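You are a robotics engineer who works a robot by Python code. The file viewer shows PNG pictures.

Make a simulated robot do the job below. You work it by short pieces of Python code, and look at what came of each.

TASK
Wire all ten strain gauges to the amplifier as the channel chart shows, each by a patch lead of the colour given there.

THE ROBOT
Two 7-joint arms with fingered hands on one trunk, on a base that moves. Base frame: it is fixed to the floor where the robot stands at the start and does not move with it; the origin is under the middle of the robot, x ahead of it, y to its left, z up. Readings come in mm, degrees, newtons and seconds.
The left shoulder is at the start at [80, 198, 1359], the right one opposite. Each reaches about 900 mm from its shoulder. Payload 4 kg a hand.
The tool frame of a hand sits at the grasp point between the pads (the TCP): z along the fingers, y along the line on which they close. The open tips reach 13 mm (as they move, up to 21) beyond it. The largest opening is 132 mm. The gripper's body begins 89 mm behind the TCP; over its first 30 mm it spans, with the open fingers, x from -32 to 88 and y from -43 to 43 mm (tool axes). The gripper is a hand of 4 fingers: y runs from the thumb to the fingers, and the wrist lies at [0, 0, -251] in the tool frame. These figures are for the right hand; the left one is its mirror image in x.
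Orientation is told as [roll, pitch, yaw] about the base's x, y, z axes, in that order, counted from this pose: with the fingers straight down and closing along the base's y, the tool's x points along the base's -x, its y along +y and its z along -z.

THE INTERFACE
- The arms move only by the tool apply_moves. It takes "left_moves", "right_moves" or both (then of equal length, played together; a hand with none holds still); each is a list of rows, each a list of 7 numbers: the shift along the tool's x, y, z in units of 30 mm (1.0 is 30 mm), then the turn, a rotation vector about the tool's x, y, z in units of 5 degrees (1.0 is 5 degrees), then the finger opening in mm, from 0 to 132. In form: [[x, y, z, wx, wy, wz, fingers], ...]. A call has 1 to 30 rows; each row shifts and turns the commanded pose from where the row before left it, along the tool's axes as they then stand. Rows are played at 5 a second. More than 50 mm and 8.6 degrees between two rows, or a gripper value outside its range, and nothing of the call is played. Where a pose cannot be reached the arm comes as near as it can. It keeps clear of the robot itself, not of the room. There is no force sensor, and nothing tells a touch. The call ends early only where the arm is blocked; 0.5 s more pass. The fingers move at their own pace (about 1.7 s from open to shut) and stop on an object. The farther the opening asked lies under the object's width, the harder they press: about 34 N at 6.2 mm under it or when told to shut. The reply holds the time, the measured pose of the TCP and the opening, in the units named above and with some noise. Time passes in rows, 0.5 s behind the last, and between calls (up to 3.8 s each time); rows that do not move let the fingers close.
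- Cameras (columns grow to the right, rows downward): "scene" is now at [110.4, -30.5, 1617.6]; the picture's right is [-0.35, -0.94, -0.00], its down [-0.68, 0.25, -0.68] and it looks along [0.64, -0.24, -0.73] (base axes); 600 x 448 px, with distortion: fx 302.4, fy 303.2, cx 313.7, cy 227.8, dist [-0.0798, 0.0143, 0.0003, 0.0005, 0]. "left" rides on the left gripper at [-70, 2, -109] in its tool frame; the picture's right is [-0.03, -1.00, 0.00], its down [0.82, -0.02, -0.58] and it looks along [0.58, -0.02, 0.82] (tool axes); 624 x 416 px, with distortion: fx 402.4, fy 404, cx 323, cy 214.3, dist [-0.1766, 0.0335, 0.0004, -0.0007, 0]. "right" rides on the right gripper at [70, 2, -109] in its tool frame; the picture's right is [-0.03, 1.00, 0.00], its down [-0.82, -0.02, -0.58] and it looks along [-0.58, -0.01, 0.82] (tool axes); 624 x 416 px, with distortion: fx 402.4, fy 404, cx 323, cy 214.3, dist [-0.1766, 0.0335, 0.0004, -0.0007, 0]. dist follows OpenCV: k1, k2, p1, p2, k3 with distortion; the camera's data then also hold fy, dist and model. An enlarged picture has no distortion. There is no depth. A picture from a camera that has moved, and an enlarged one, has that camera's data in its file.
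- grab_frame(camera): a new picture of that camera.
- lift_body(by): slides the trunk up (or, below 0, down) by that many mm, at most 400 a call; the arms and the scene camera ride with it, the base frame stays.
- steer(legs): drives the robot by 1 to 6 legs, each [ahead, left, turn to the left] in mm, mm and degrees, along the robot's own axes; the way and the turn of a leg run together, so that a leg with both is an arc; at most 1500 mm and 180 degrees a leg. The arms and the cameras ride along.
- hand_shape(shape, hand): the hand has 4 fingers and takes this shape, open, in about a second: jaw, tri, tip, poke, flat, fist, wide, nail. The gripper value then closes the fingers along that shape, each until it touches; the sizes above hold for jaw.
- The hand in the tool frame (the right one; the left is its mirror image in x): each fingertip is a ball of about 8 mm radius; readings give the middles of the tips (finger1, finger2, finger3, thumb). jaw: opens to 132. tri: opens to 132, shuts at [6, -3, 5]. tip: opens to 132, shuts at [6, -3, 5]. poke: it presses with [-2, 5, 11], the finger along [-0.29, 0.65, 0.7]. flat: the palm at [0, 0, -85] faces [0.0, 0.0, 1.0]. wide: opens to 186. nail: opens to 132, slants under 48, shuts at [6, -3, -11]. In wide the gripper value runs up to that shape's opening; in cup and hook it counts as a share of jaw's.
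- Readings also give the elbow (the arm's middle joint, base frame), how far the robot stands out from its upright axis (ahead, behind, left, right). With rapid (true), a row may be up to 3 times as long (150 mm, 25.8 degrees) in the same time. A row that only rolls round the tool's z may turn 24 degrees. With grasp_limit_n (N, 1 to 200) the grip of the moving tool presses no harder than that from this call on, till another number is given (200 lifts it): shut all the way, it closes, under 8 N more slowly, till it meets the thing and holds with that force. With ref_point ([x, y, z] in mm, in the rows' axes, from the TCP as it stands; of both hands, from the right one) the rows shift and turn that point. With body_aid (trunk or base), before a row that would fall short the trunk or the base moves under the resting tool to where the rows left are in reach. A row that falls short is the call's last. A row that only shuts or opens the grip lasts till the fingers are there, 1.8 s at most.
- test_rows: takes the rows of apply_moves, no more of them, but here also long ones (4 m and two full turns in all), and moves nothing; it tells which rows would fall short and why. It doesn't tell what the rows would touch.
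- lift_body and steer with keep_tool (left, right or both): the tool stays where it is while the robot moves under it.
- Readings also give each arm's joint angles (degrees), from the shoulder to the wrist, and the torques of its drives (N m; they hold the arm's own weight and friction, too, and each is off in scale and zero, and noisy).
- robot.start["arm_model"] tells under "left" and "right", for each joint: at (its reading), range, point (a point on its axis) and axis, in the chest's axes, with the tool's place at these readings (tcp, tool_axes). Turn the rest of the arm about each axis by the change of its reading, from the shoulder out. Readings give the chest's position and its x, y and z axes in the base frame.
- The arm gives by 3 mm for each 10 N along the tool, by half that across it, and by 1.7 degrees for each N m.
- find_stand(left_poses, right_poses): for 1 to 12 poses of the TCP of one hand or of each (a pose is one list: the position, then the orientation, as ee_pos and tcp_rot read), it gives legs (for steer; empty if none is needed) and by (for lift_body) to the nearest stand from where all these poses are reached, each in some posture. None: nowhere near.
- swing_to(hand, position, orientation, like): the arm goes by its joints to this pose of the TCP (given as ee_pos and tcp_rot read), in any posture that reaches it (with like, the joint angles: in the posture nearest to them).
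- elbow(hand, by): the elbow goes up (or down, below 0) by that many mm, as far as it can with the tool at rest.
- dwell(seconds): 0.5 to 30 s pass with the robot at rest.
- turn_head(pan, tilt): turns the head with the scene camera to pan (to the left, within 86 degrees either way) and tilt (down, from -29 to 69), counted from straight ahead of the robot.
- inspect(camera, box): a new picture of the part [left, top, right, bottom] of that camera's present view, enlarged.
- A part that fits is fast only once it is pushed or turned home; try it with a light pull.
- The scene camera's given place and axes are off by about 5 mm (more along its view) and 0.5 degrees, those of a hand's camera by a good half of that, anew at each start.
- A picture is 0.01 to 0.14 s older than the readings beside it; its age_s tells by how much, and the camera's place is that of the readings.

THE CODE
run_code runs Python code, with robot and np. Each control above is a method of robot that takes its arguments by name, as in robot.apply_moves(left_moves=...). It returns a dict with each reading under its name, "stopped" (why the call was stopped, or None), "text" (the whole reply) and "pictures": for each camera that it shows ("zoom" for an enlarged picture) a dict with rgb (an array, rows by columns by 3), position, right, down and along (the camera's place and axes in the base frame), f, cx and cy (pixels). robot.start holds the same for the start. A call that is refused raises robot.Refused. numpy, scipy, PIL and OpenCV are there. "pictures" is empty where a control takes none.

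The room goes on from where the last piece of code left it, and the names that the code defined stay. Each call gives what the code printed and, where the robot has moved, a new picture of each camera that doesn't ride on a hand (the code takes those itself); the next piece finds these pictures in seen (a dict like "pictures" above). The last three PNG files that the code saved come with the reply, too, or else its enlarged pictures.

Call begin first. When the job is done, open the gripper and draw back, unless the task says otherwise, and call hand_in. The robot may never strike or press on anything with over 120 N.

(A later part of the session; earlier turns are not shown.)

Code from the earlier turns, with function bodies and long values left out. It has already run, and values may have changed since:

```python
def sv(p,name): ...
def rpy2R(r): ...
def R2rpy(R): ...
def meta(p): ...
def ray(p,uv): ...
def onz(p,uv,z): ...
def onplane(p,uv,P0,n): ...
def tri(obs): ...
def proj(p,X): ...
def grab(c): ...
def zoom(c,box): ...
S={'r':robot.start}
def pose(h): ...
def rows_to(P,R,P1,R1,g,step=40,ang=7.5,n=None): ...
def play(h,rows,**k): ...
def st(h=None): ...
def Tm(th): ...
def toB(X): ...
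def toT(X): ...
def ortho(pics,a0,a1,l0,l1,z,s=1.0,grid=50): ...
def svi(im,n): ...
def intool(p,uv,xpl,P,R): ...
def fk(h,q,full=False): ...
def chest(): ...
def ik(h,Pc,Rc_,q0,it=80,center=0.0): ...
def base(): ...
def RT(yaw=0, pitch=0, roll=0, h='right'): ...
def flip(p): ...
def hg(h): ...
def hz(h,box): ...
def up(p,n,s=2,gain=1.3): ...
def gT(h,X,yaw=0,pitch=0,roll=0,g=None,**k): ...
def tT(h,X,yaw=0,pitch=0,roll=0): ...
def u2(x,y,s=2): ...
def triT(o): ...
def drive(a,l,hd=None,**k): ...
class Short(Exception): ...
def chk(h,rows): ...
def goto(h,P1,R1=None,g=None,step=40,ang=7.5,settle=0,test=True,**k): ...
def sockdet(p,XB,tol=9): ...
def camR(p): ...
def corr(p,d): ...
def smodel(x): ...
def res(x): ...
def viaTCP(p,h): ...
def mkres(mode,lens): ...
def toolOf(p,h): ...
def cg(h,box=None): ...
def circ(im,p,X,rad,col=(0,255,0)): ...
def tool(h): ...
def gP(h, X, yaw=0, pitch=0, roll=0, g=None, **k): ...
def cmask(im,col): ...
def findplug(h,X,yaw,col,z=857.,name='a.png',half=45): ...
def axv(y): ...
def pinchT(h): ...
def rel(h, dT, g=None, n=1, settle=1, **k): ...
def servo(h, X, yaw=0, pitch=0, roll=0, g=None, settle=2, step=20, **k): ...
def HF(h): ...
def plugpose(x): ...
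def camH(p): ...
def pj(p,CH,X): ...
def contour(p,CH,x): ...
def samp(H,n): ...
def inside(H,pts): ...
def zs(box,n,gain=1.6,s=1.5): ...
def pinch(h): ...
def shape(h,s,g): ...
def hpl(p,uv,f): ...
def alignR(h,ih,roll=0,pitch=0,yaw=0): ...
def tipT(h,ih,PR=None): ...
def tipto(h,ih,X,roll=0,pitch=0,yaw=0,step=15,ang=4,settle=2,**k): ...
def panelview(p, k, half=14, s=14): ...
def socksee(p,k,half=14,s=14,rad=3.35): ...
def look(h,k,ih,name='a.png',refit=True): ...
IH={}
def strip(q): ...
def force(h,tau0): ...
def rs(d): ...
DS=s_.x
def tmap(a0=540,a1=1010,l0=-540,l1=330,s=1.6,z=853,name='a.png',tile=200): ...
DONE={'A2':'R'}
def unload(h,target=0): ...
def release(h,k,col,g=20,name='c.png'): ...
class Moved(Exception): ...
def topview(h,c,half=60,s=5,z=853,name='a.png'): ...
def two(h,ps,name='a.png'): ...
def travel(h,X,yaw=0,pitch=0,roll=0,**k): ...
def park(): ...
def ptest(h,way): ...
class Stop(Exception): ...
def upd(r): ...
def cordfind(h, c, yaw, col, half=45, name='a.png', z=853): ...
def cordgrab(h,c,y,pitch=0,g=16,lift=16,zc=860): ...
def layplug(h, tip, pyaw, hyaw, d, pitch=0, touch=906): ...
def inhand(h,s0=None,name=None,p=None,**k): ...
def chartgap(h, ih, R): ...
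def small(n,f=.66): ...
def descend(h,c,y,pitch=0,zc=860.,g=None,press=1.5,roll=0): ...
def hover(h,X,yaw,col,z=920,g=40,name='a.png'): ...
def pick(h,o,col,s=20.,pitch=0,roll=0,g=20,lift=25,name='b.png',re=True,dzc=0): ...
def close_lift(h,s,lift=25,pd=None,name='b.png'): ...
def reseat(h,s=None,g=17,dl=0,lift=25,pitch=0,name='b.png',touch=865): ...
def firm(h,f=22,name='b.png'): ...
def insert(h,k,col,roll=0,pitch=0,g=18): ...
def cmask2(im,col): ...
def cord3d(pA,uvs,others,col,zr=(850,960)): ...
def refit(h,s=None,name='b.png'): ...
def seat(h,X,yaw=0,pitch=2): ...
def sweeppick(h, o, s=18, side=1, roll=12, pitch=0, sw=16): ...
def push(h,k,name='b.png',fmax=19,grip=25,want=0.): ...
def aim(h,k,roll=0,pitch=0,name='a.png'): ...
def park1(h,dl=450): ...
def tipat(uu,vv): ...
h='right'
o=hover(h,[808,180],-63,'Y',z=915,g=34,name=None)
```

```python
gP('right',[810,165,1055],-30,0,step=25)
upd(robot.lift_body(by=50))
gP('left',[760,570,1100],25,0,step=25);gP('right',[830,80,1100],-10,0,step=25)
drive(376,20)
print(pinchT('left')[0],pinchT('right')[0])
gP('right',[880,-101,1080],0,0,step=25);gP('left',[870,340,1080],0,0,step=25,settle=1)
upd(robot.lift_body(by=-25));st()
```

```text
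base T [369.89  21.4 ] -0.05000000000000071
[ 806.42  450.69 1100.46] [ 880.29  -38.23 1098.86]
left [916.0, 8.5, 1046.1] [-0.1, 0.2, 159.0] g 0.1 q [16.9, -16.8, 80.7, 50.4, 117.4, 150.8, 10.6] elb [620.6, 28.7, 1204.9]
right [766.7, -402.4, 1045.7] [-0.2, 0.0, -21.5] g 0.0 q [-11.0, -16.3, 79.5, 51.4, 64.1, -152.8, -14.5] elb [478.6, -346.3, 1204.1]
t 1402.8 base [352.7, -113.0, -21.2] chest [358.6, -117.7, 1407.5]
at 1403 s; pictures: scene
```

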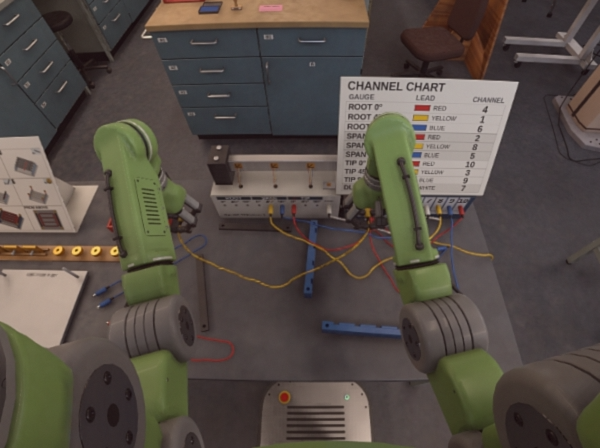

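```python
h='right';gP(h,[910,-101,990],0,0,step=25);gP(h,[935,-101,948],0,0,step=20,settle=1);refit(h,name=None)
assert IH[h]['x'][2]>-8.5 and IH[h]['x'][0]>14
insert(h,'A1','Y',roll=-8)
```

```text
right s 20.7 dy -0.0 dz -6.4 yaw 1.3 pitch 5.3 tip [30.98  0.68 -3.57] score 64
plug pitch 2.5
right s 20.7 dy -0.0 dz -6.4 yaw 1.3 pitch 5.3 tip [30.99  0.68 -3.59] score 63
right s 20.3 dy -0.0 dz -5.9 yaw 1.2 pitch 4.4 tip [30.48  0.61 -3.57] score 61
A1 seen-nom [ 0.26 -0.78] q 0.99 r 3.32 socket-tip [15.46  0.96 -1.12] axis yaw/pitch [-0.02  1.71]
right s 20.2 dy 0.0 dz -5.9 yaw 1.6 pitch 4.5 tip [30.4   0.88 -3.53] score 59
A1 seen-nom [ 1.13 -0.57] q 0.99 r 3.33 socket-tip [ 4.2  -0.27 -0.93] axis yaw/pitch [0.33 1.72]
depth/force/pitch -2/-1/4 1/0/4 5/1/3 5/4/2 6/8/3 8/11/3 9/16/4 12/15/3 12/19/3 11/24/3 end [11.08 -0.38 -1.24] [24.41  1.31 -6.58] slip 1.0
pull [-5.86  1.56  1.18] moved -1.4
inserted
at 1421 s; pictures: scene, a.png, b.png, c.png
```

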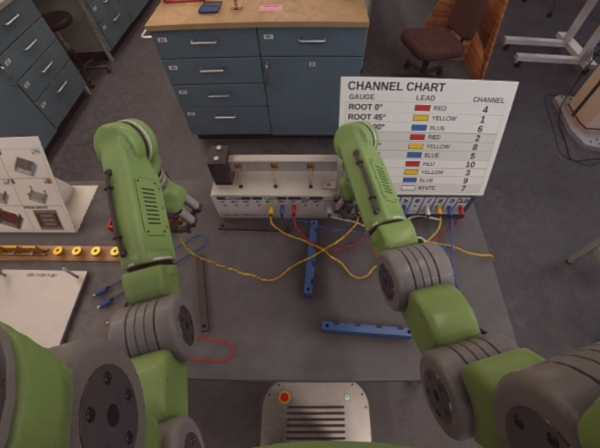

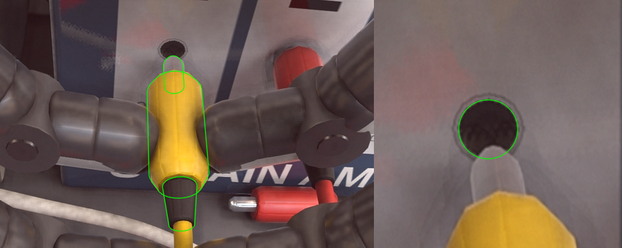

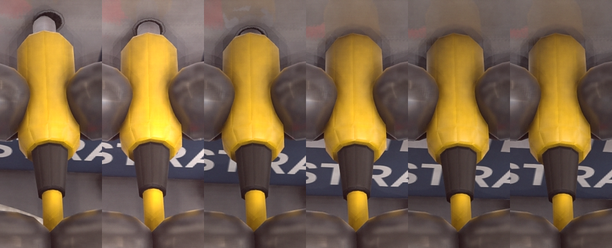

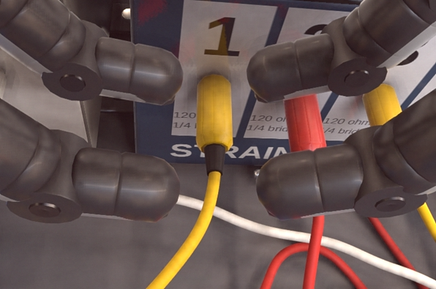

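```python
park1('right',560);h='left'
p=grab('scene');pS=corr(zs([195,135,295,225],'a.png',s=1.2),DS)
gP(h,[900,270,1010],0,0,step=25,settle=2);refit(h,name=None);pH=cg(h);up(pH,'b.png',1.3)
```

```text
left s 18.5 dy 0.0 dz -6.3 yaw 0.1 pitch 0.9 tip [28.43  0.08 -5.87] score 55
at 1429 s; pictures: scene, a.png, b.png
```

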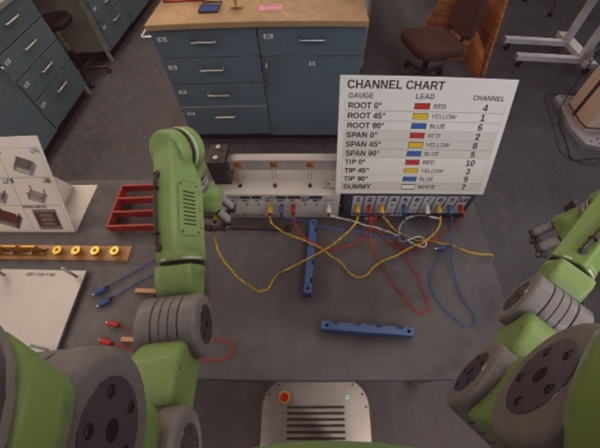

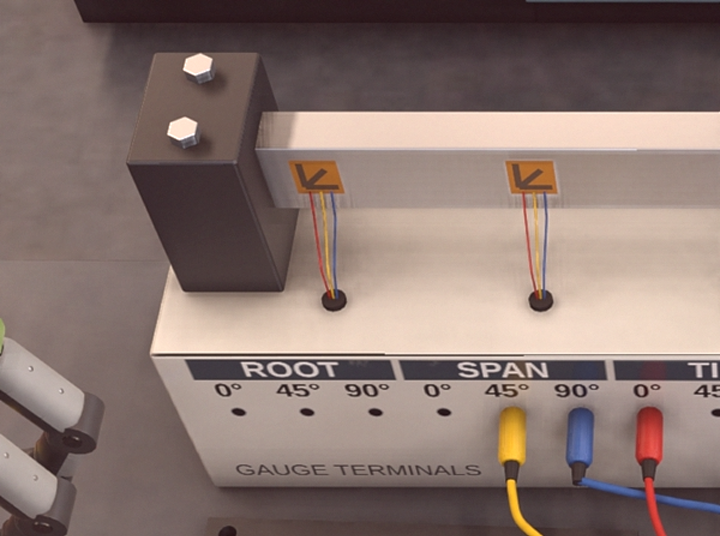

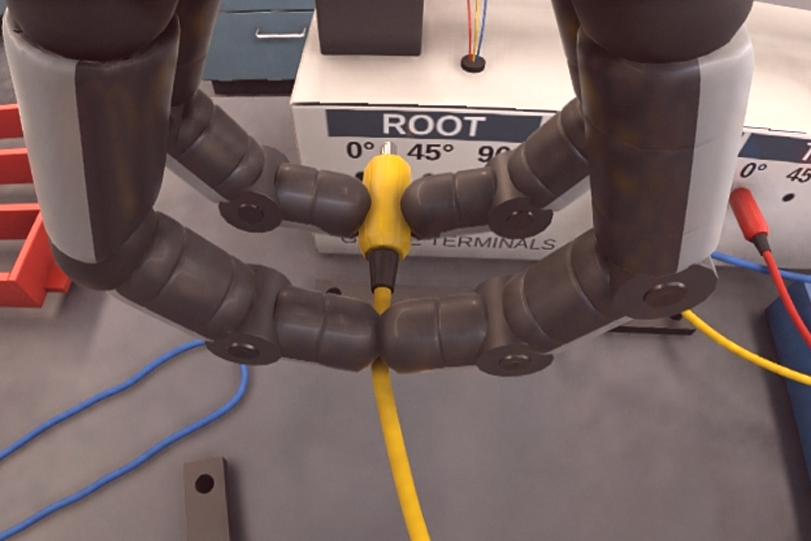

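```python
X,e=triT([(pS,(284/1.2,291/1.2)),(pH,(421/1.3,55/1.3))]);print(X,e)
assert X[0]>1025
gP(h,[935,254,948],0,0,step=20,settle=1)
insert(h,'G2','Y')
```

```text
[1037.99  261.08  963.59] [0.17, 0.17]
left s 18.4 dy 0.1 dz -6.3 yaw 0.5 pitch 1.3 tip [28.38  0.37 -5.63] score 52
left s 18.7 dy 0.1 dz -7.4 yaw 0.1 pitch 3.2 tip [28.91  0.18 -5.77] score 53
G2 seen-nom [ 0.4  -0.78] q 0.96 r 3.32 socket-tip [13.76 -0.39  0.81] axis yaw/pitch [-0.98  2.05]
left s 18.7 dy 0.2 dz -7.2 yaw 0.3 pitch 3.2 tip [28.82  0.29 -5.65] score 54
G2 seen-nom [0.32 0.55] q 0.99 r 3.31 socket-tip [3.76 0.49 0.71] axis yaw/pitch [-0.74  2.06]
depth/force/pitch -2/0/3 1/0/3 3/3/1 4/4/1 5/8/1 8/11/1 11/8/2 13/12/2 12/17/2 12/23/3 end [11.52  1.97 -2.26] [22.66 -0.19 -1.83] slip 0.6
pull [-4.76  0.1   4.74] moved -0.3
inserted
at 1445 s; pictures: scene, a.png, b.png, c.png
```

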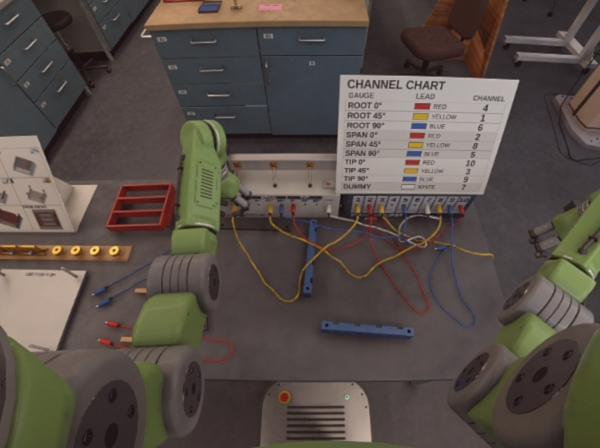

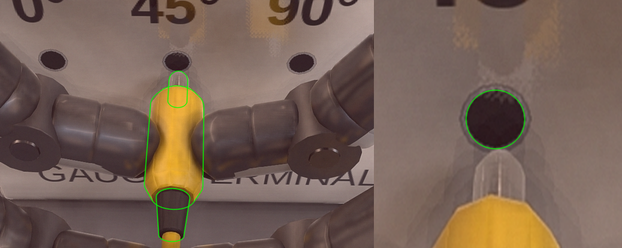

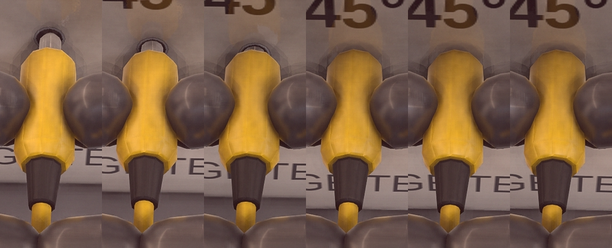

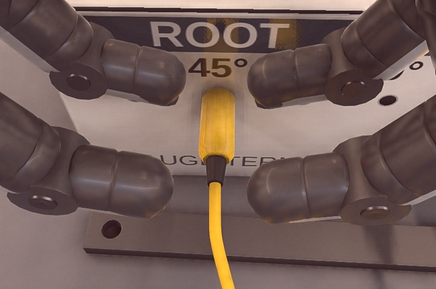

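```python
park1('left',480);drive(300,-135);tmap(540,1010,-540,300,1.45);print(DONE)
```

```text
base T [ 303.8  -133.69] 0.4499999999999993
{'A2': 'R', 'A3': 'Y', 'G6': 'B', 'A7': 'W', 'G10': 'W', 'A5': 'B', 'G7': 'R', 'A10': 'R', 'A9': 'B', 'A8': 'Y', 'G5': 'Y', 'A1': 'Y', 'G2': 'Y'}
at 1452 s; pictures: scene, a.png
```

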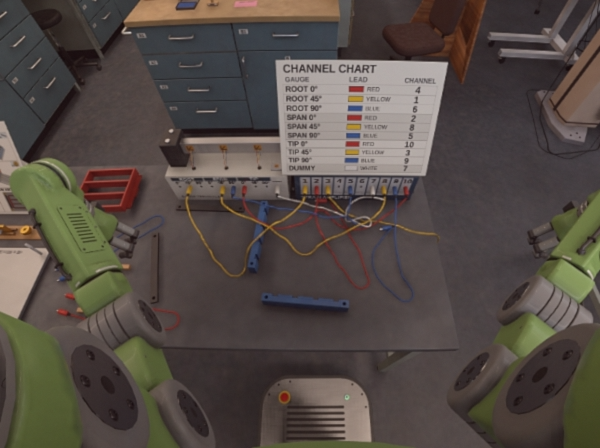

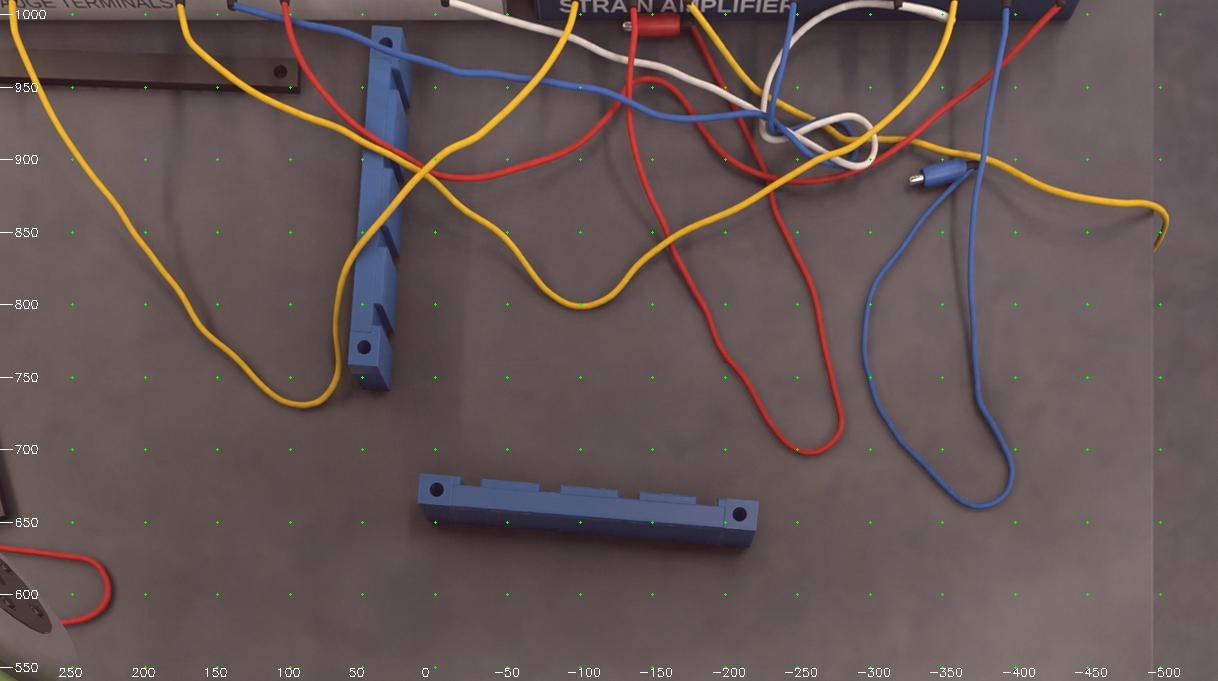

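```python
drive(250,-134);h='right'
gP(h,[800,-420,1000],-20,0,g=20);gP(h,[815,-304,915],-28,0,settle=2)
c,y=cordfind(h,[818,-306],-25,'B')
```

```text
base T [ 253.52 -131.48] -0.05000000000000071
cord [ 818.33 -305.3 ] -20.1955019499585
at 1457 s; pictures: scene, a.png
```

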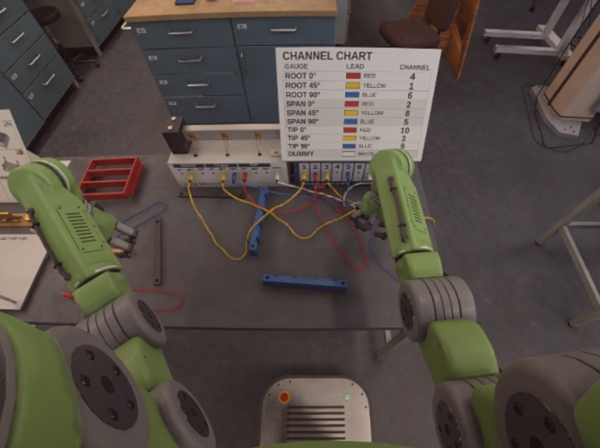

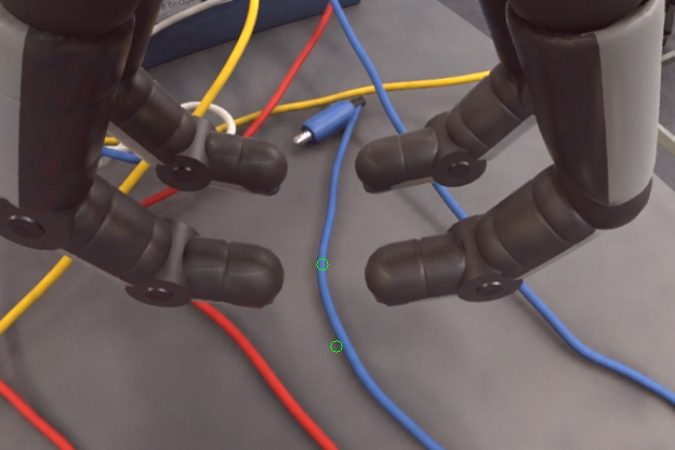

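```python
c,y=cordfind(h,[832,-313],-25,'B',name=None)
cordgrab(h,c,y,g=17);small('b.png',.5)
gP(h,[790,-295,900],-25,0,step=15);gP(h,[745,-290,975],-25,0,step=15,settle=3);pA=cg(h);up(pA,'a.png',1.2)
p=grab('scene');c=proj(p,toB([[760,-310,900]]))[0];pB=corr(zs([c[0]-60,c[1]-45,c[0]+60,c[1]+45],'c.png',s=1.),DS)
```

```text
cord [ 831.29 -314.52] -33.73997665528241
down [ 830.02 -314.94  857.55] aim [ 831.29 -314.52] F [ 0.57 -0.19 -0.14]
at 1467 s; pictures: scene, b.png, a.png, c.png
```

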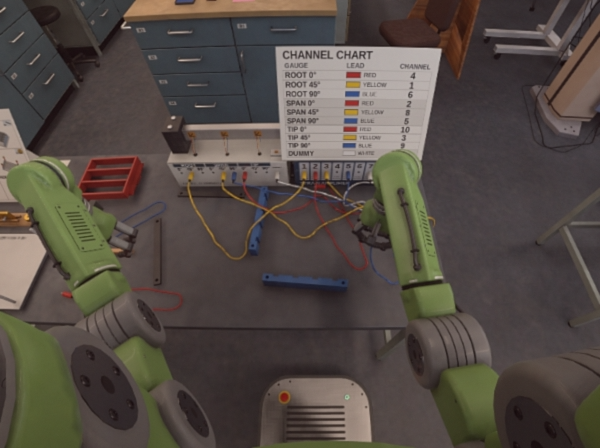

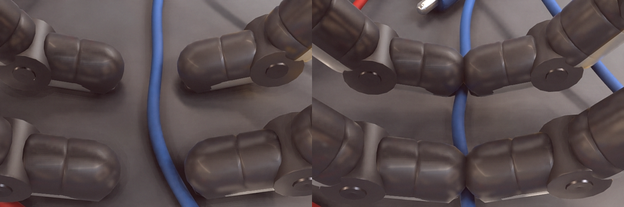

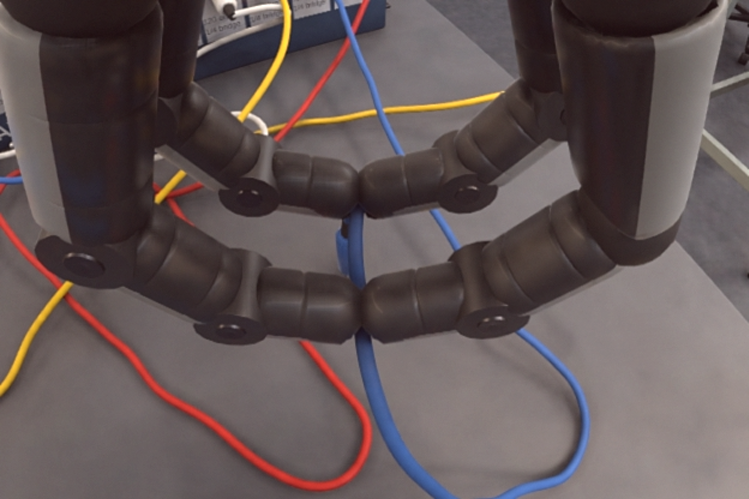

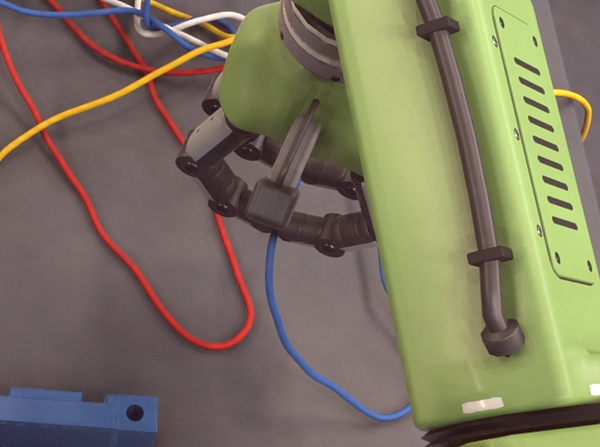

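```python
gP('left',[770,150,1010],-45,10,g=110);gP('left',[740,-20,1000],-88,25,settle=2);pL=cg('left',[160,20,480,233]);up(pL,'a.png',1.3)
```

```text
at 1471 s; pictures: scene, a.png
```

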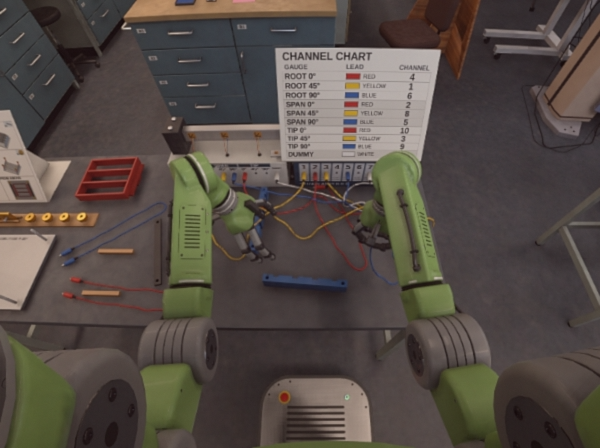

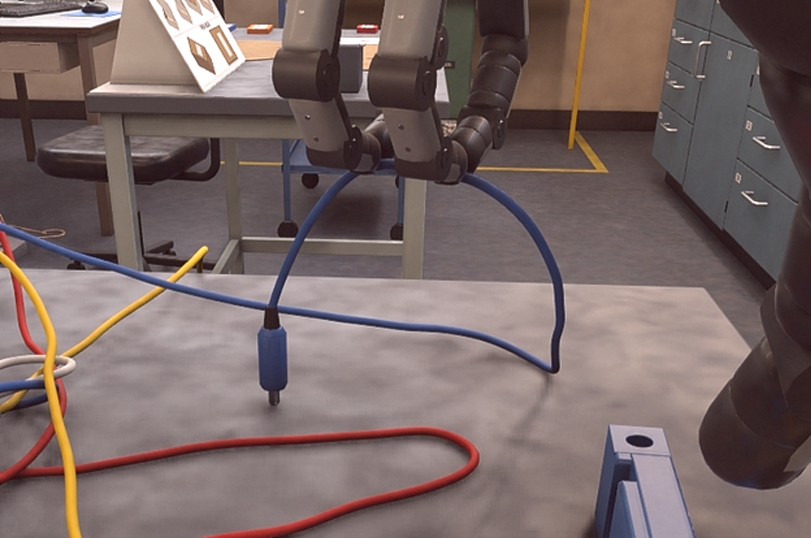

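```python
gP(h,[750,-292,985],-25,0,step=10);gP(h,[780,-296,985],-25,0,step=10,settle=3)
gP(h,[778,-296,968],-25,0,step=8,settle=1);ps=[cg('left',[160,40,480,253])]
for X in ([760,-293,963],[738,-290,945],[718,-287,920],[700,-285,895],[688,-284,876]): gP(h,X,-22,0,step=10)
rel(h,[0,0,0],settle=1);ps.append(cg('left',[160,40,480,253]));two(h,ps)
```

```text
at 1480 s; pictures: scene, a.png
```

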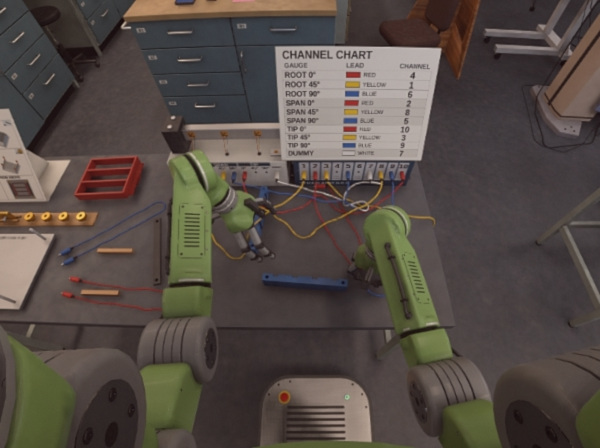

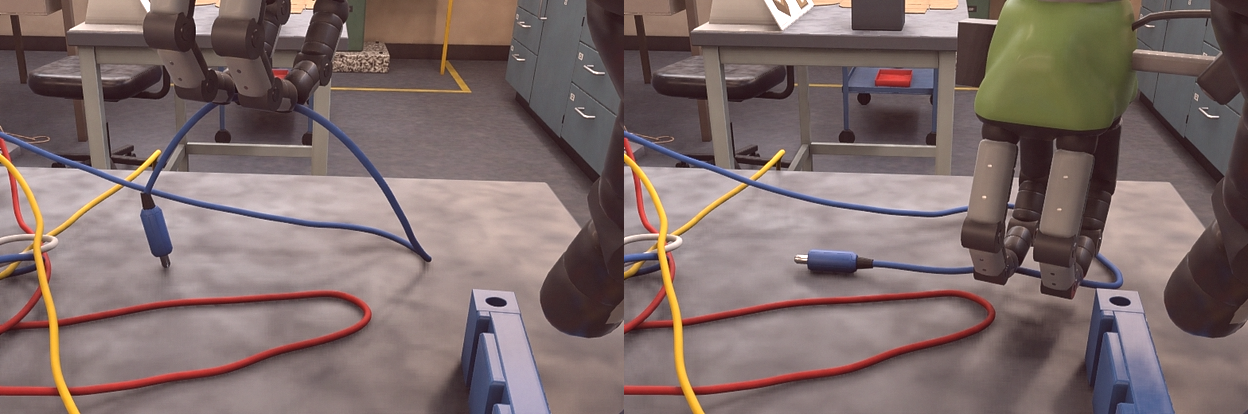

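```python
rel(h,[0,0,0],g=14,settle=3);rel(h,[10,-8,55],n=4,settle=2);p2=cg('left',[160,40,480,253]);up(p2,'c.png',.8)
gP('left',[770,150,1010],-45,10,g=34);gP('left',[720,350,1015],0,0)
o=hover(h,[790,-310],-10,'B',g=34)
```

```text
at 1489 s; pictures: scene, c.png, a.png
```

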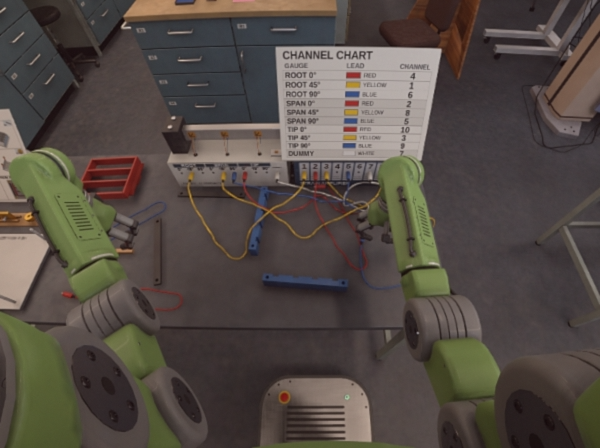

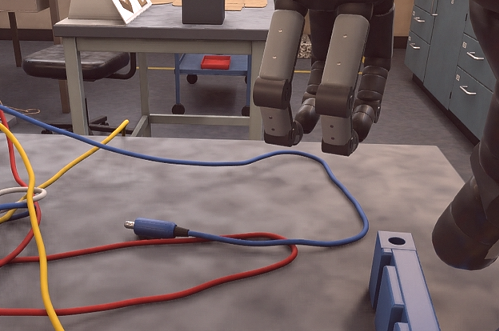

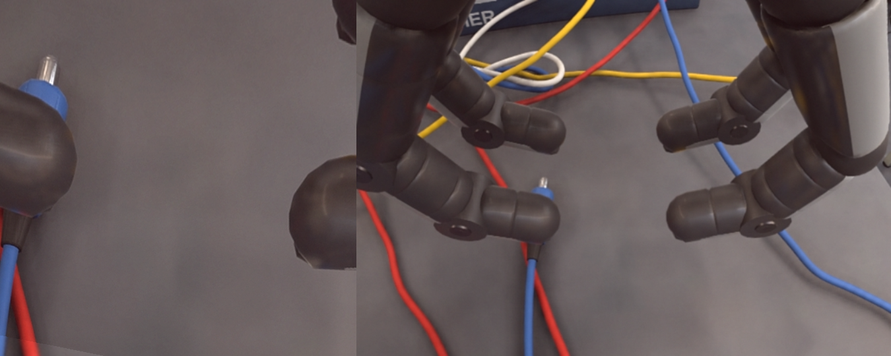

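```python
o=hover(h,[800,-275],-15,'B',g=34,z=915)
ih=pick(h,o,'B',s=19,roll=9,pitch=-3,g=18,lift=32)
```

```text
plug [ 798.13 -273.3 ] yaw -12.6 L 31.8 W 13.0
plug [ 798.76 -274.65] yaw -12.6 L 32.2 W 12.9
down [ 794.11 -275.21  862.85] aim [ 793.77 -274.57] F [-0.94  0.22  0.64]
right s 18.6 dy 0.5 dz -8.2 yaw 0.4 pitch 2.7 tip [28.75  0.63 -6.82] score 46
1497.1 [ 10.7 -11.2  11.7 -10.9 -12.3 -11.  -10.7 -10.9]
at 1497 s; pictures: scene, a.png, b.png
```

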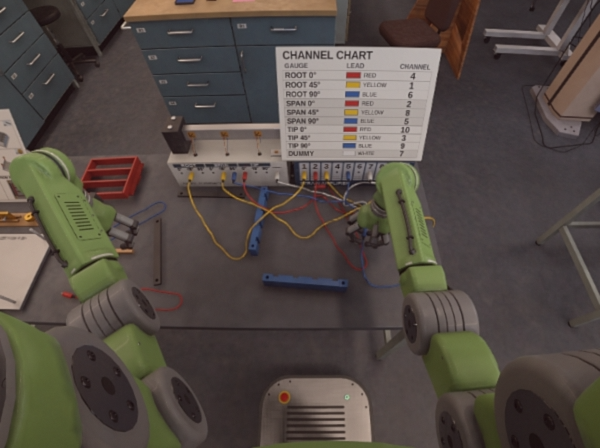

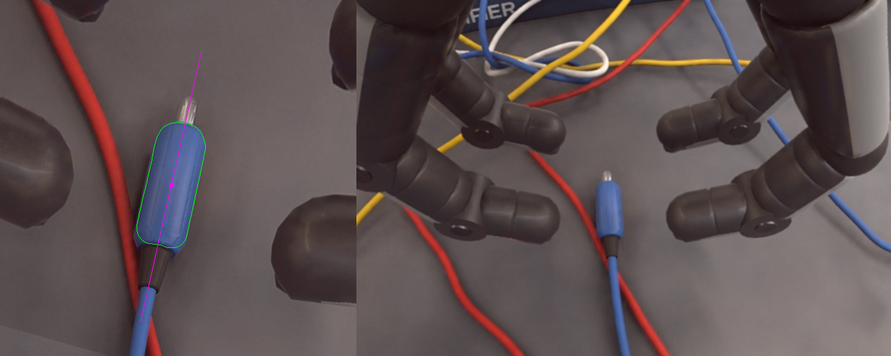

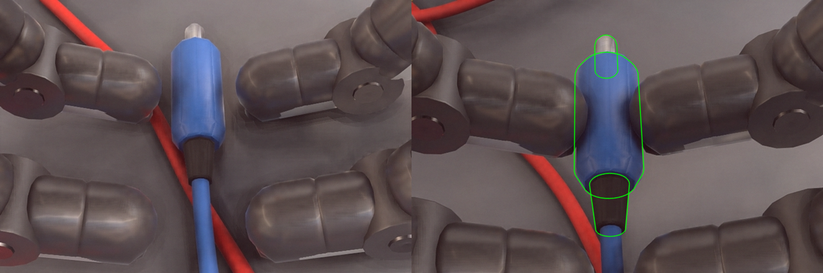

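```python
gP(h,[795,-310,885],-10,0,step=10)
reseat(h,s=19.5,name=None)
rel(h,[0,0,0],g=0,settle=4,grasp_limit_n=10);refit(h);print(S['r'][h+'_gripper_width'])
```

```text
right s 20.8 dy 0.4 dz -3.2 yaw -3.3 pitch -1.0 tip [30.56 -1.33 -3.7 ] score 42
1504.7 [ 11.4 -10.3  13.7 -10.1 -13.1 -10.1 -10.9 -11.6]
right s 22.1 dy -0.2 dz -5.6 yaw -0.7 pitch 5.4 tip [32.24 -0.63 -2.51] score 49
0.1
at 1506 s; pictures: scene, b.png
```

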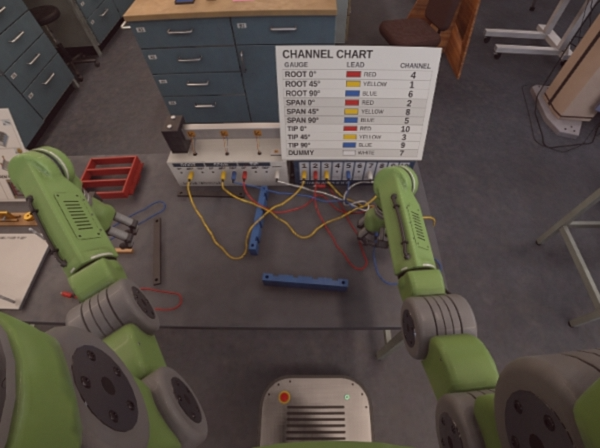

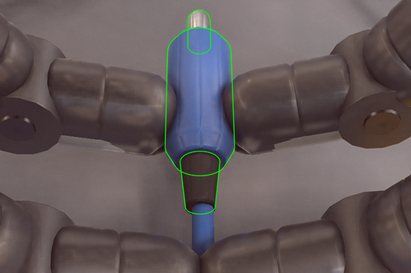

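```python
gP(h,[800,-280,1000],0,0,step=25);gP(h,[810,-130,1050],0,0,step=25)
drive(376,10);print(pinchT(h)[0])
gP(h,[935,16,952],0,0,step=20,settle=1);refit(h,name=None)
assert IH[h]['x'][2]>-8.5 and IH[h]['x'][0]>14
insert(h,'G9','B',roll=-8)
```

```text
base T [375.76   7.91] -0.05000000000000071
[ 933.25    7.85 1048.72]
right s 22.1 dy -0.2 dz -5.7 yaw -0.4 pitch 5.5 tip [32.32 -0.42 -2.62] score 47
right s 22.0 dy -0.2 dz -5.4 yaw -0.5 pitch 5.0 tip [32.12 -0.42 -2.61] score 46
right s 22.0 dy -0.2 dz -5.6 yaw -0.5 pitch 5.3 tip [32.21 -0.46 -2.66] score 49
G9 seen-nom [ 1.16 -1.61] q 0.99 r 3.33 socket-tip [14.96  0.23 -0.69] axis yaw/pitch [0.09 0.32]
right s 22.1 dy -0.2 dz -5.8 yaw -0.4 pitch 5.3 tip [32.31 -0.42 -2.78] score 46
G9 seen-nom [1.19 1.17] q 1.00 r 3.32 socket-tip [4.59 1.85 0.61] axis yaw/pitch [0.07 0.38]
depth/force/pitch 1/-1/6 2/-0/5 3/2/7 3/3/7 7/7/9 8/11/9 9/15/5 13/15/7 12/20/7 end [11.61  1.37  1.95] [20.29  3.21 -4.59] slip 1.6
pull [-4.08  3.36  1.14] moved -0.2
inserted
at 1535 s; pictures: scene, a.png, b.png, c.png
```

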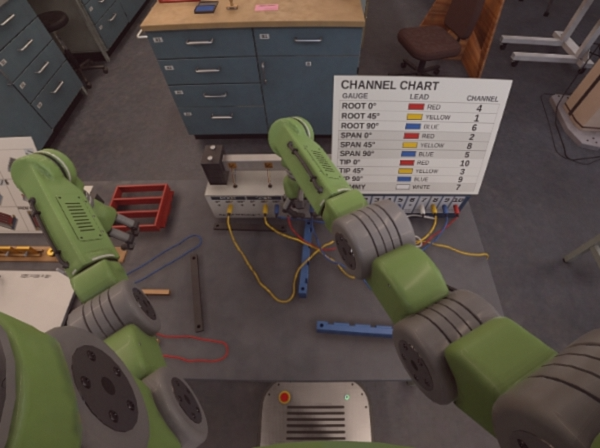

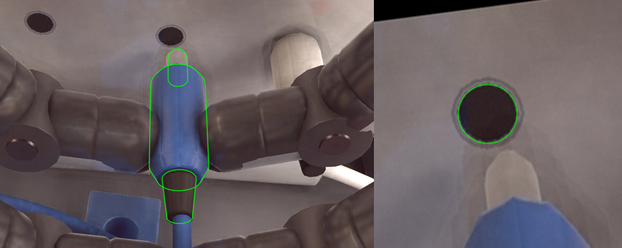

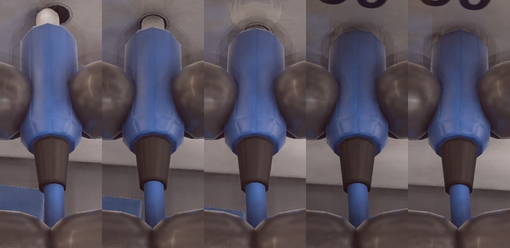

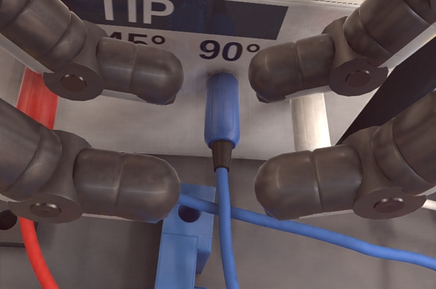

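```python
park1('right',520);drive(250,-135);tmap(540,1010,-540,300,1.45);pass
```

```text
base T [ 250.61 -136.15] -0.05000000000000071
at 1543 s; pictures: scene, a.png
```

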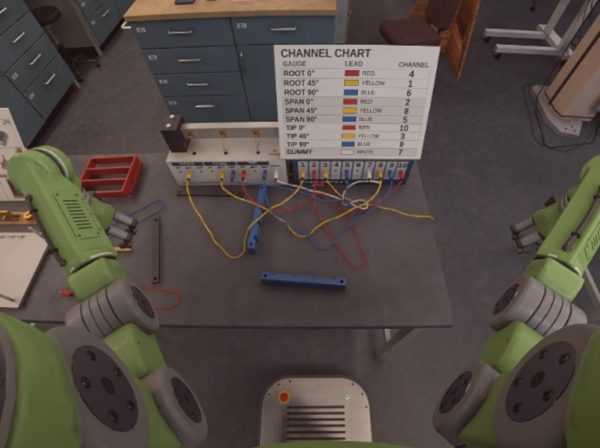

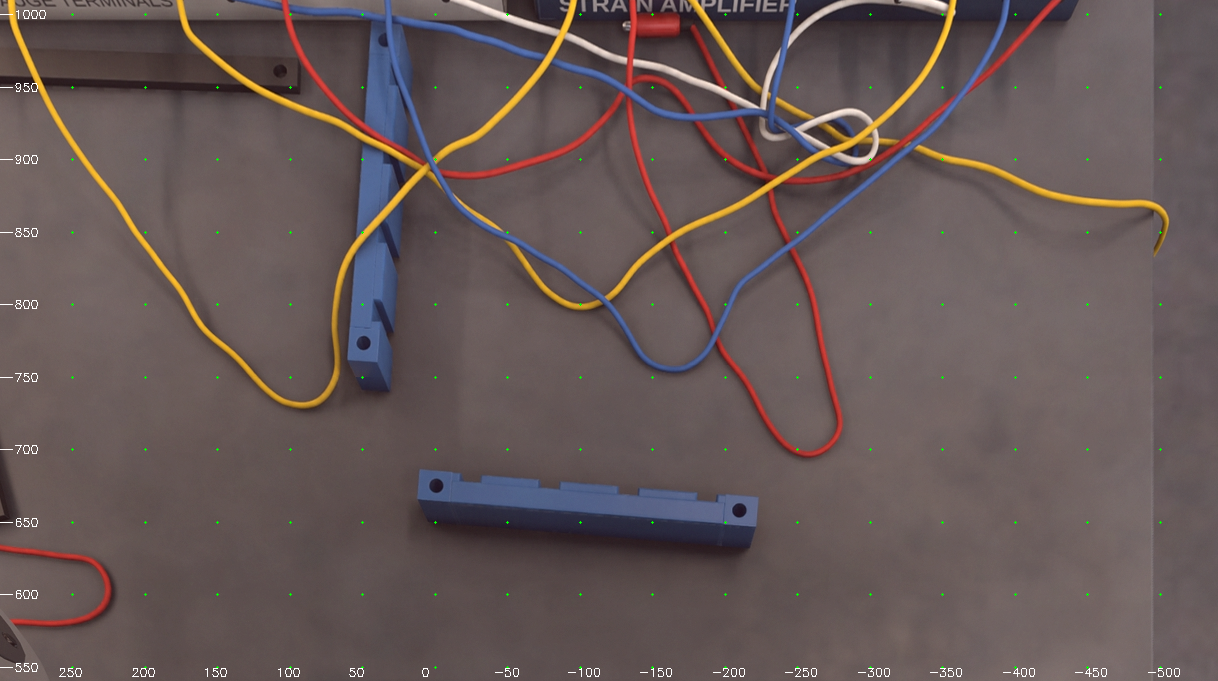

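```python
h='right'
gP(h,[780,-400,1000],5,0,g=20);gP(h,[795,-264,915],10,0,settle=2)
c,y=cordfind(h,[797,-263],10,'R')
gP('left',[770,150,1010],-45,10,g=110);gP('left',[730,20,1020],-80,25,settle=1)
```

```text
cord [ 796.57 -260.56] 10.519388654628333
at 1551 s; pictures: scene, a.png
```

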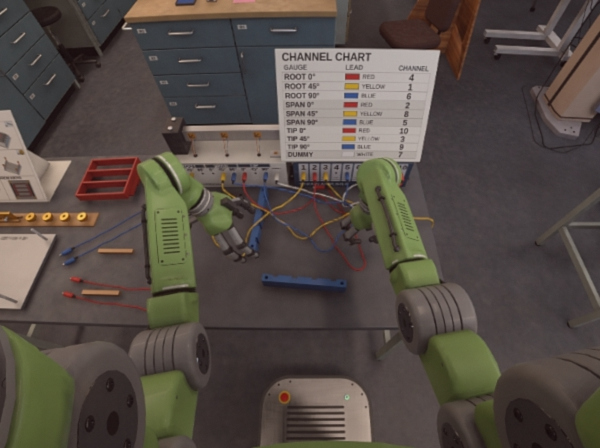

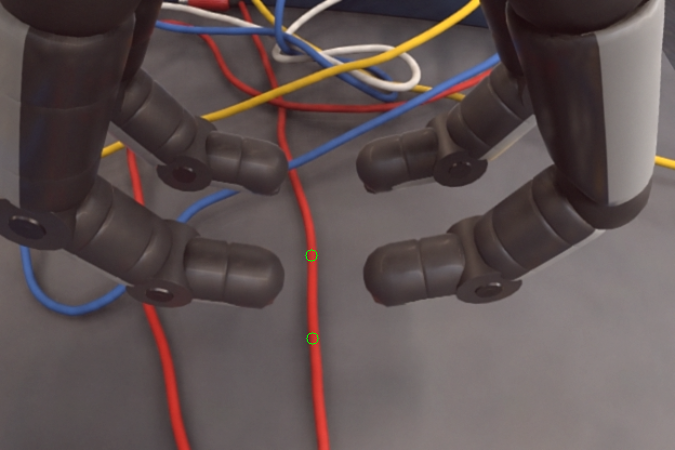

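```python
cordgrab(h,c,y,g=17);small('b.png',.5);ps=[]
gP(h,[720,-300,890],20,0,step=12,settle=1);ps.append(cg('left',[110,30,510,297]))
gP(h,[690,-330,945],25,0,step=12,settle=1);ps.append(cg('left',[110,30,510,297]));two(h,ps)
```

```text
down [ 797.33 -261.3   859.8 ] aim [ 796.57 -260.56] F [-0.86 -0.02  1.  ]
at 1561 s; pictures: scene, b.png, a.png
```

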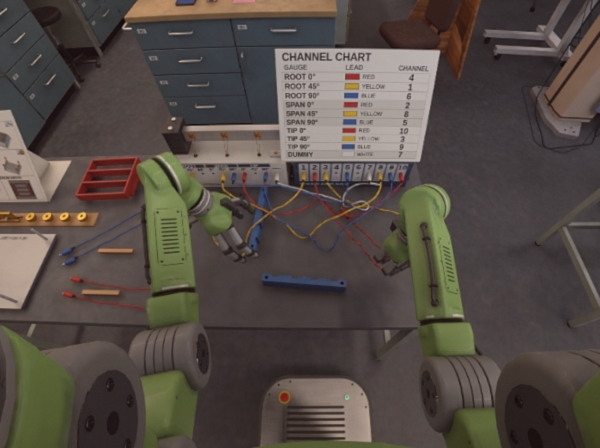

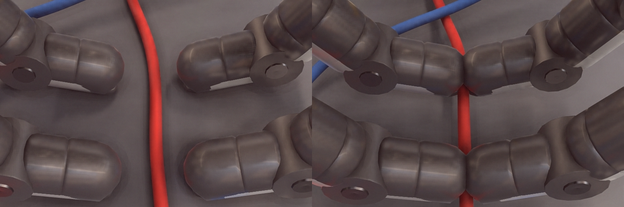

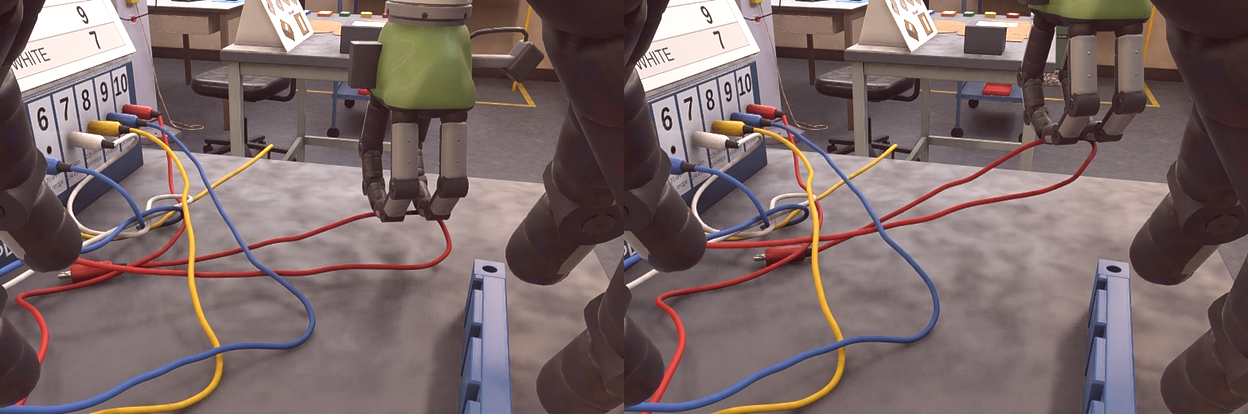

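```python
ps=[]
gP(h,[690,-345,1005],25,0,step=12,settle=1);ps.append(cg('left',[110,10,510,277]))
gP(h,[720,-355,1050],25,0,step=12,settle=2);ps.append(cg('left',[110,10,510,277]));two(h,ps)
```

```text
at 1564 s; pictures: scene, a.png
```

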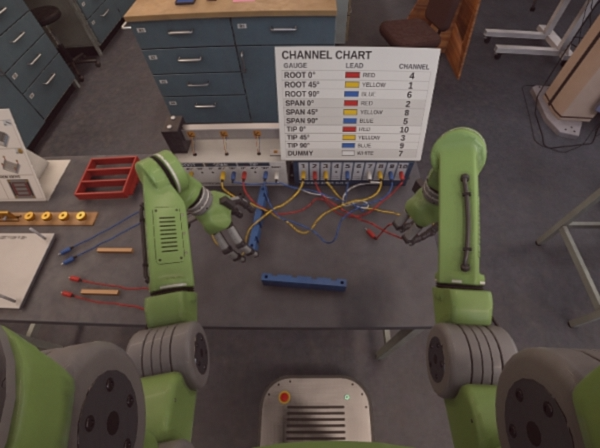

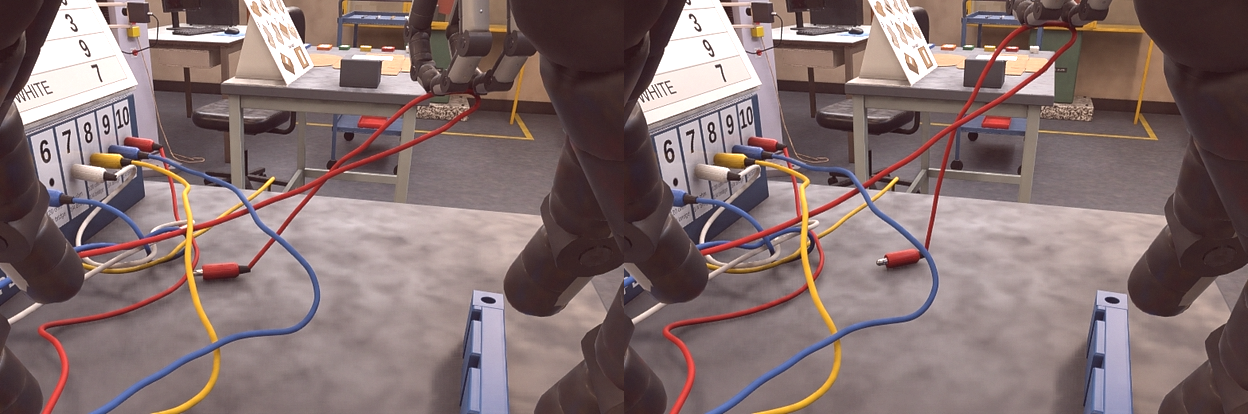

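```python
gP('left',[730,150,1020],-80,25,settle=0);ps=[]
for X,y in (([720,-290,1040],0),([718,-225,1005],-30),([718,-175,950],-52),([722,-155,905],-62)): gP(h,X,y,0,step=12)
rel(h,[0,0,0],settle=1);ps.append(cg(h))
rel(h,[0,0,0],g=18,settle=3);rel(h,[0,0,50],n=3,settle=2);ps.append(cg(h));two(h,ps)
```

```text
at 1577 s; pictures: scene, a.png
```

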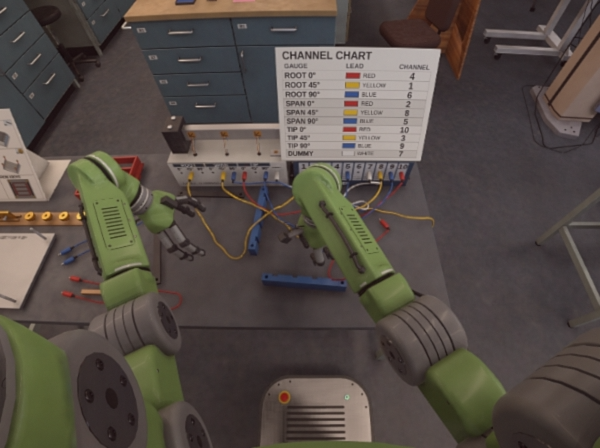

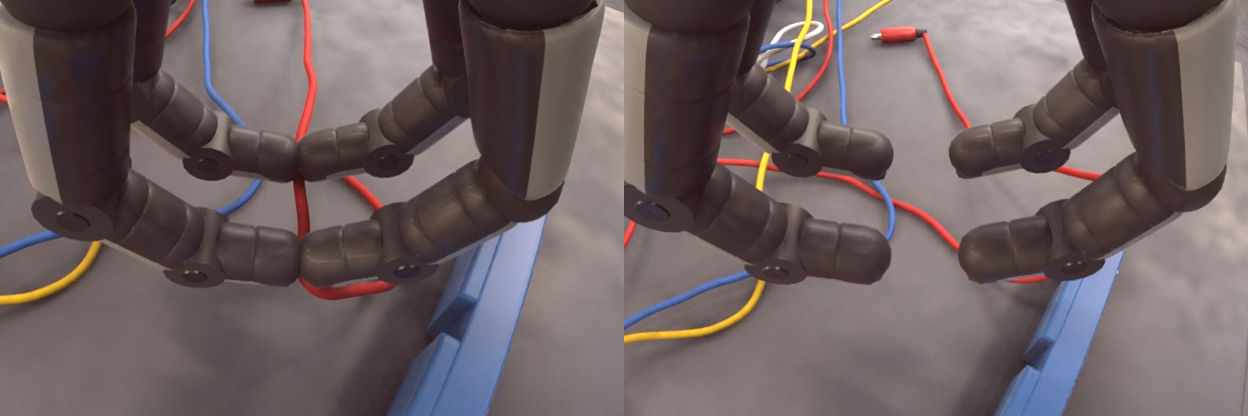

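```python
X=toT(onz(ps[1],(898-624,35),857));print(X)
gP('left',[720,350,1015],0,0,g=34)
gP(h,[790,-280,1000],0,0,g=34)
o=hover(h,X[:2],35,'R',g=34)
```

```text
[ 845.31 -346.63  857.  ]
plug [ 845.05 -345.09] yaw 34.2 L 32.6 W 13.7
at 1584 s; pictures: scene, a.png
```

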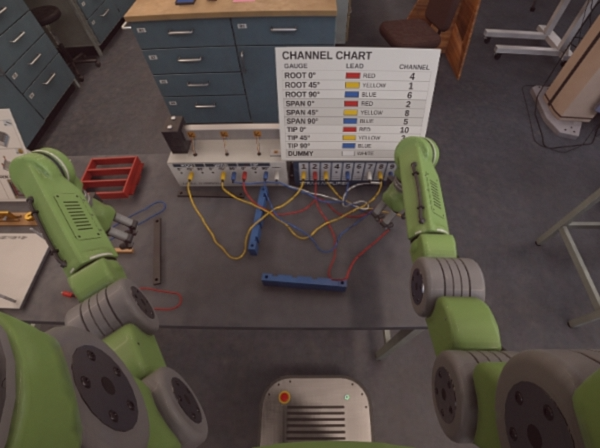

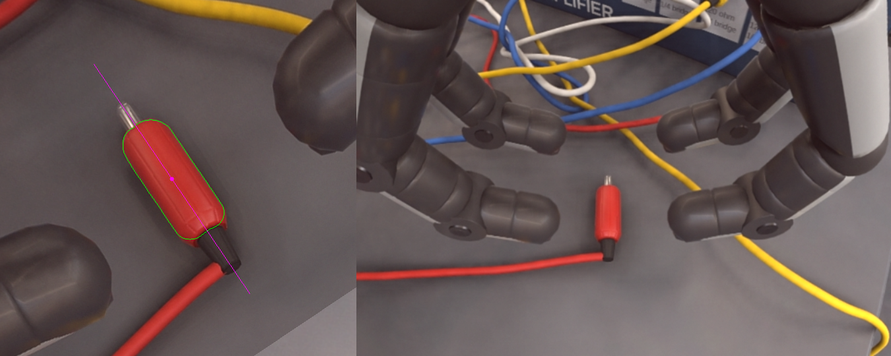

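```python
drive(300,-135,keep_tool='right')
o=findplug(h,o[0],o[1],'R',name=None)
ih=pick(h,o,'R',s=19.5,g=19,name=None)
rel(h,[0,0,0],g=0,settle=4,grasp_limit_n=10);refit(h);print(S['r'][h+'_gripper_width'])
```

```text
base T [ 297.88 -138.34] -0.15000000000000213
plug [ 842.84 -345.  ] yaw 34.0 L 32.2 W 13.4
plug [ 845.09 -344.55] yaw 33.6 L 33.0 W 13.5
down [ 841.54 -346.46  857.87] aim [ 840.91 -347.33] F [ 1.21 -0.05 -2.07]
right s 19.4 dy 0.2 dz -3.1 yaw 0.1 pitch 1.2 tip [29.21  0.27 -2.48] score 61
1593.5 [  8.9 -13.6  12.3 -11.1 -12.5 -11.  -11.6 -11.9]
right s 20.9 dy 0.2 dz -5.2 yaw 0.1 pitch 4.4 tip [31.    0.25 -2.78] score 57
7.0
at 1600 s; pictures: scene, b.png
```

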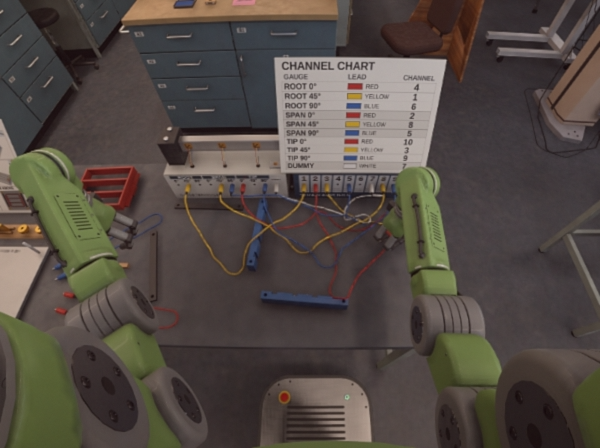

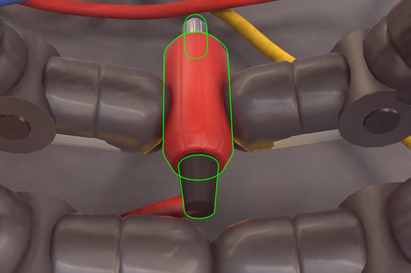

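```python
gP(h,[820,-320,1000],20,0,step=25);gP(h,[800,-200,1130],10,0,step=25,settle=1);p1=grab('scene')
gP(h,[790,-60,1130],10,0,step=25,settle=1)
drive(330,0);print(pinchT(h)[0]);refit(h,name=None);tmap(600,1010,-400,300,1.2);pass
```

```text
base T [328.71   2.04] 0.04999999999999716
[ 822.13   82.57 1131.39]
right s 20.7 dy 0.3 dz -5.0 yaw 0.4 pitch 4.8 tip [30.77  0.49 -2.46] score 59
at 1615 s; pictures: scene, a.png
```

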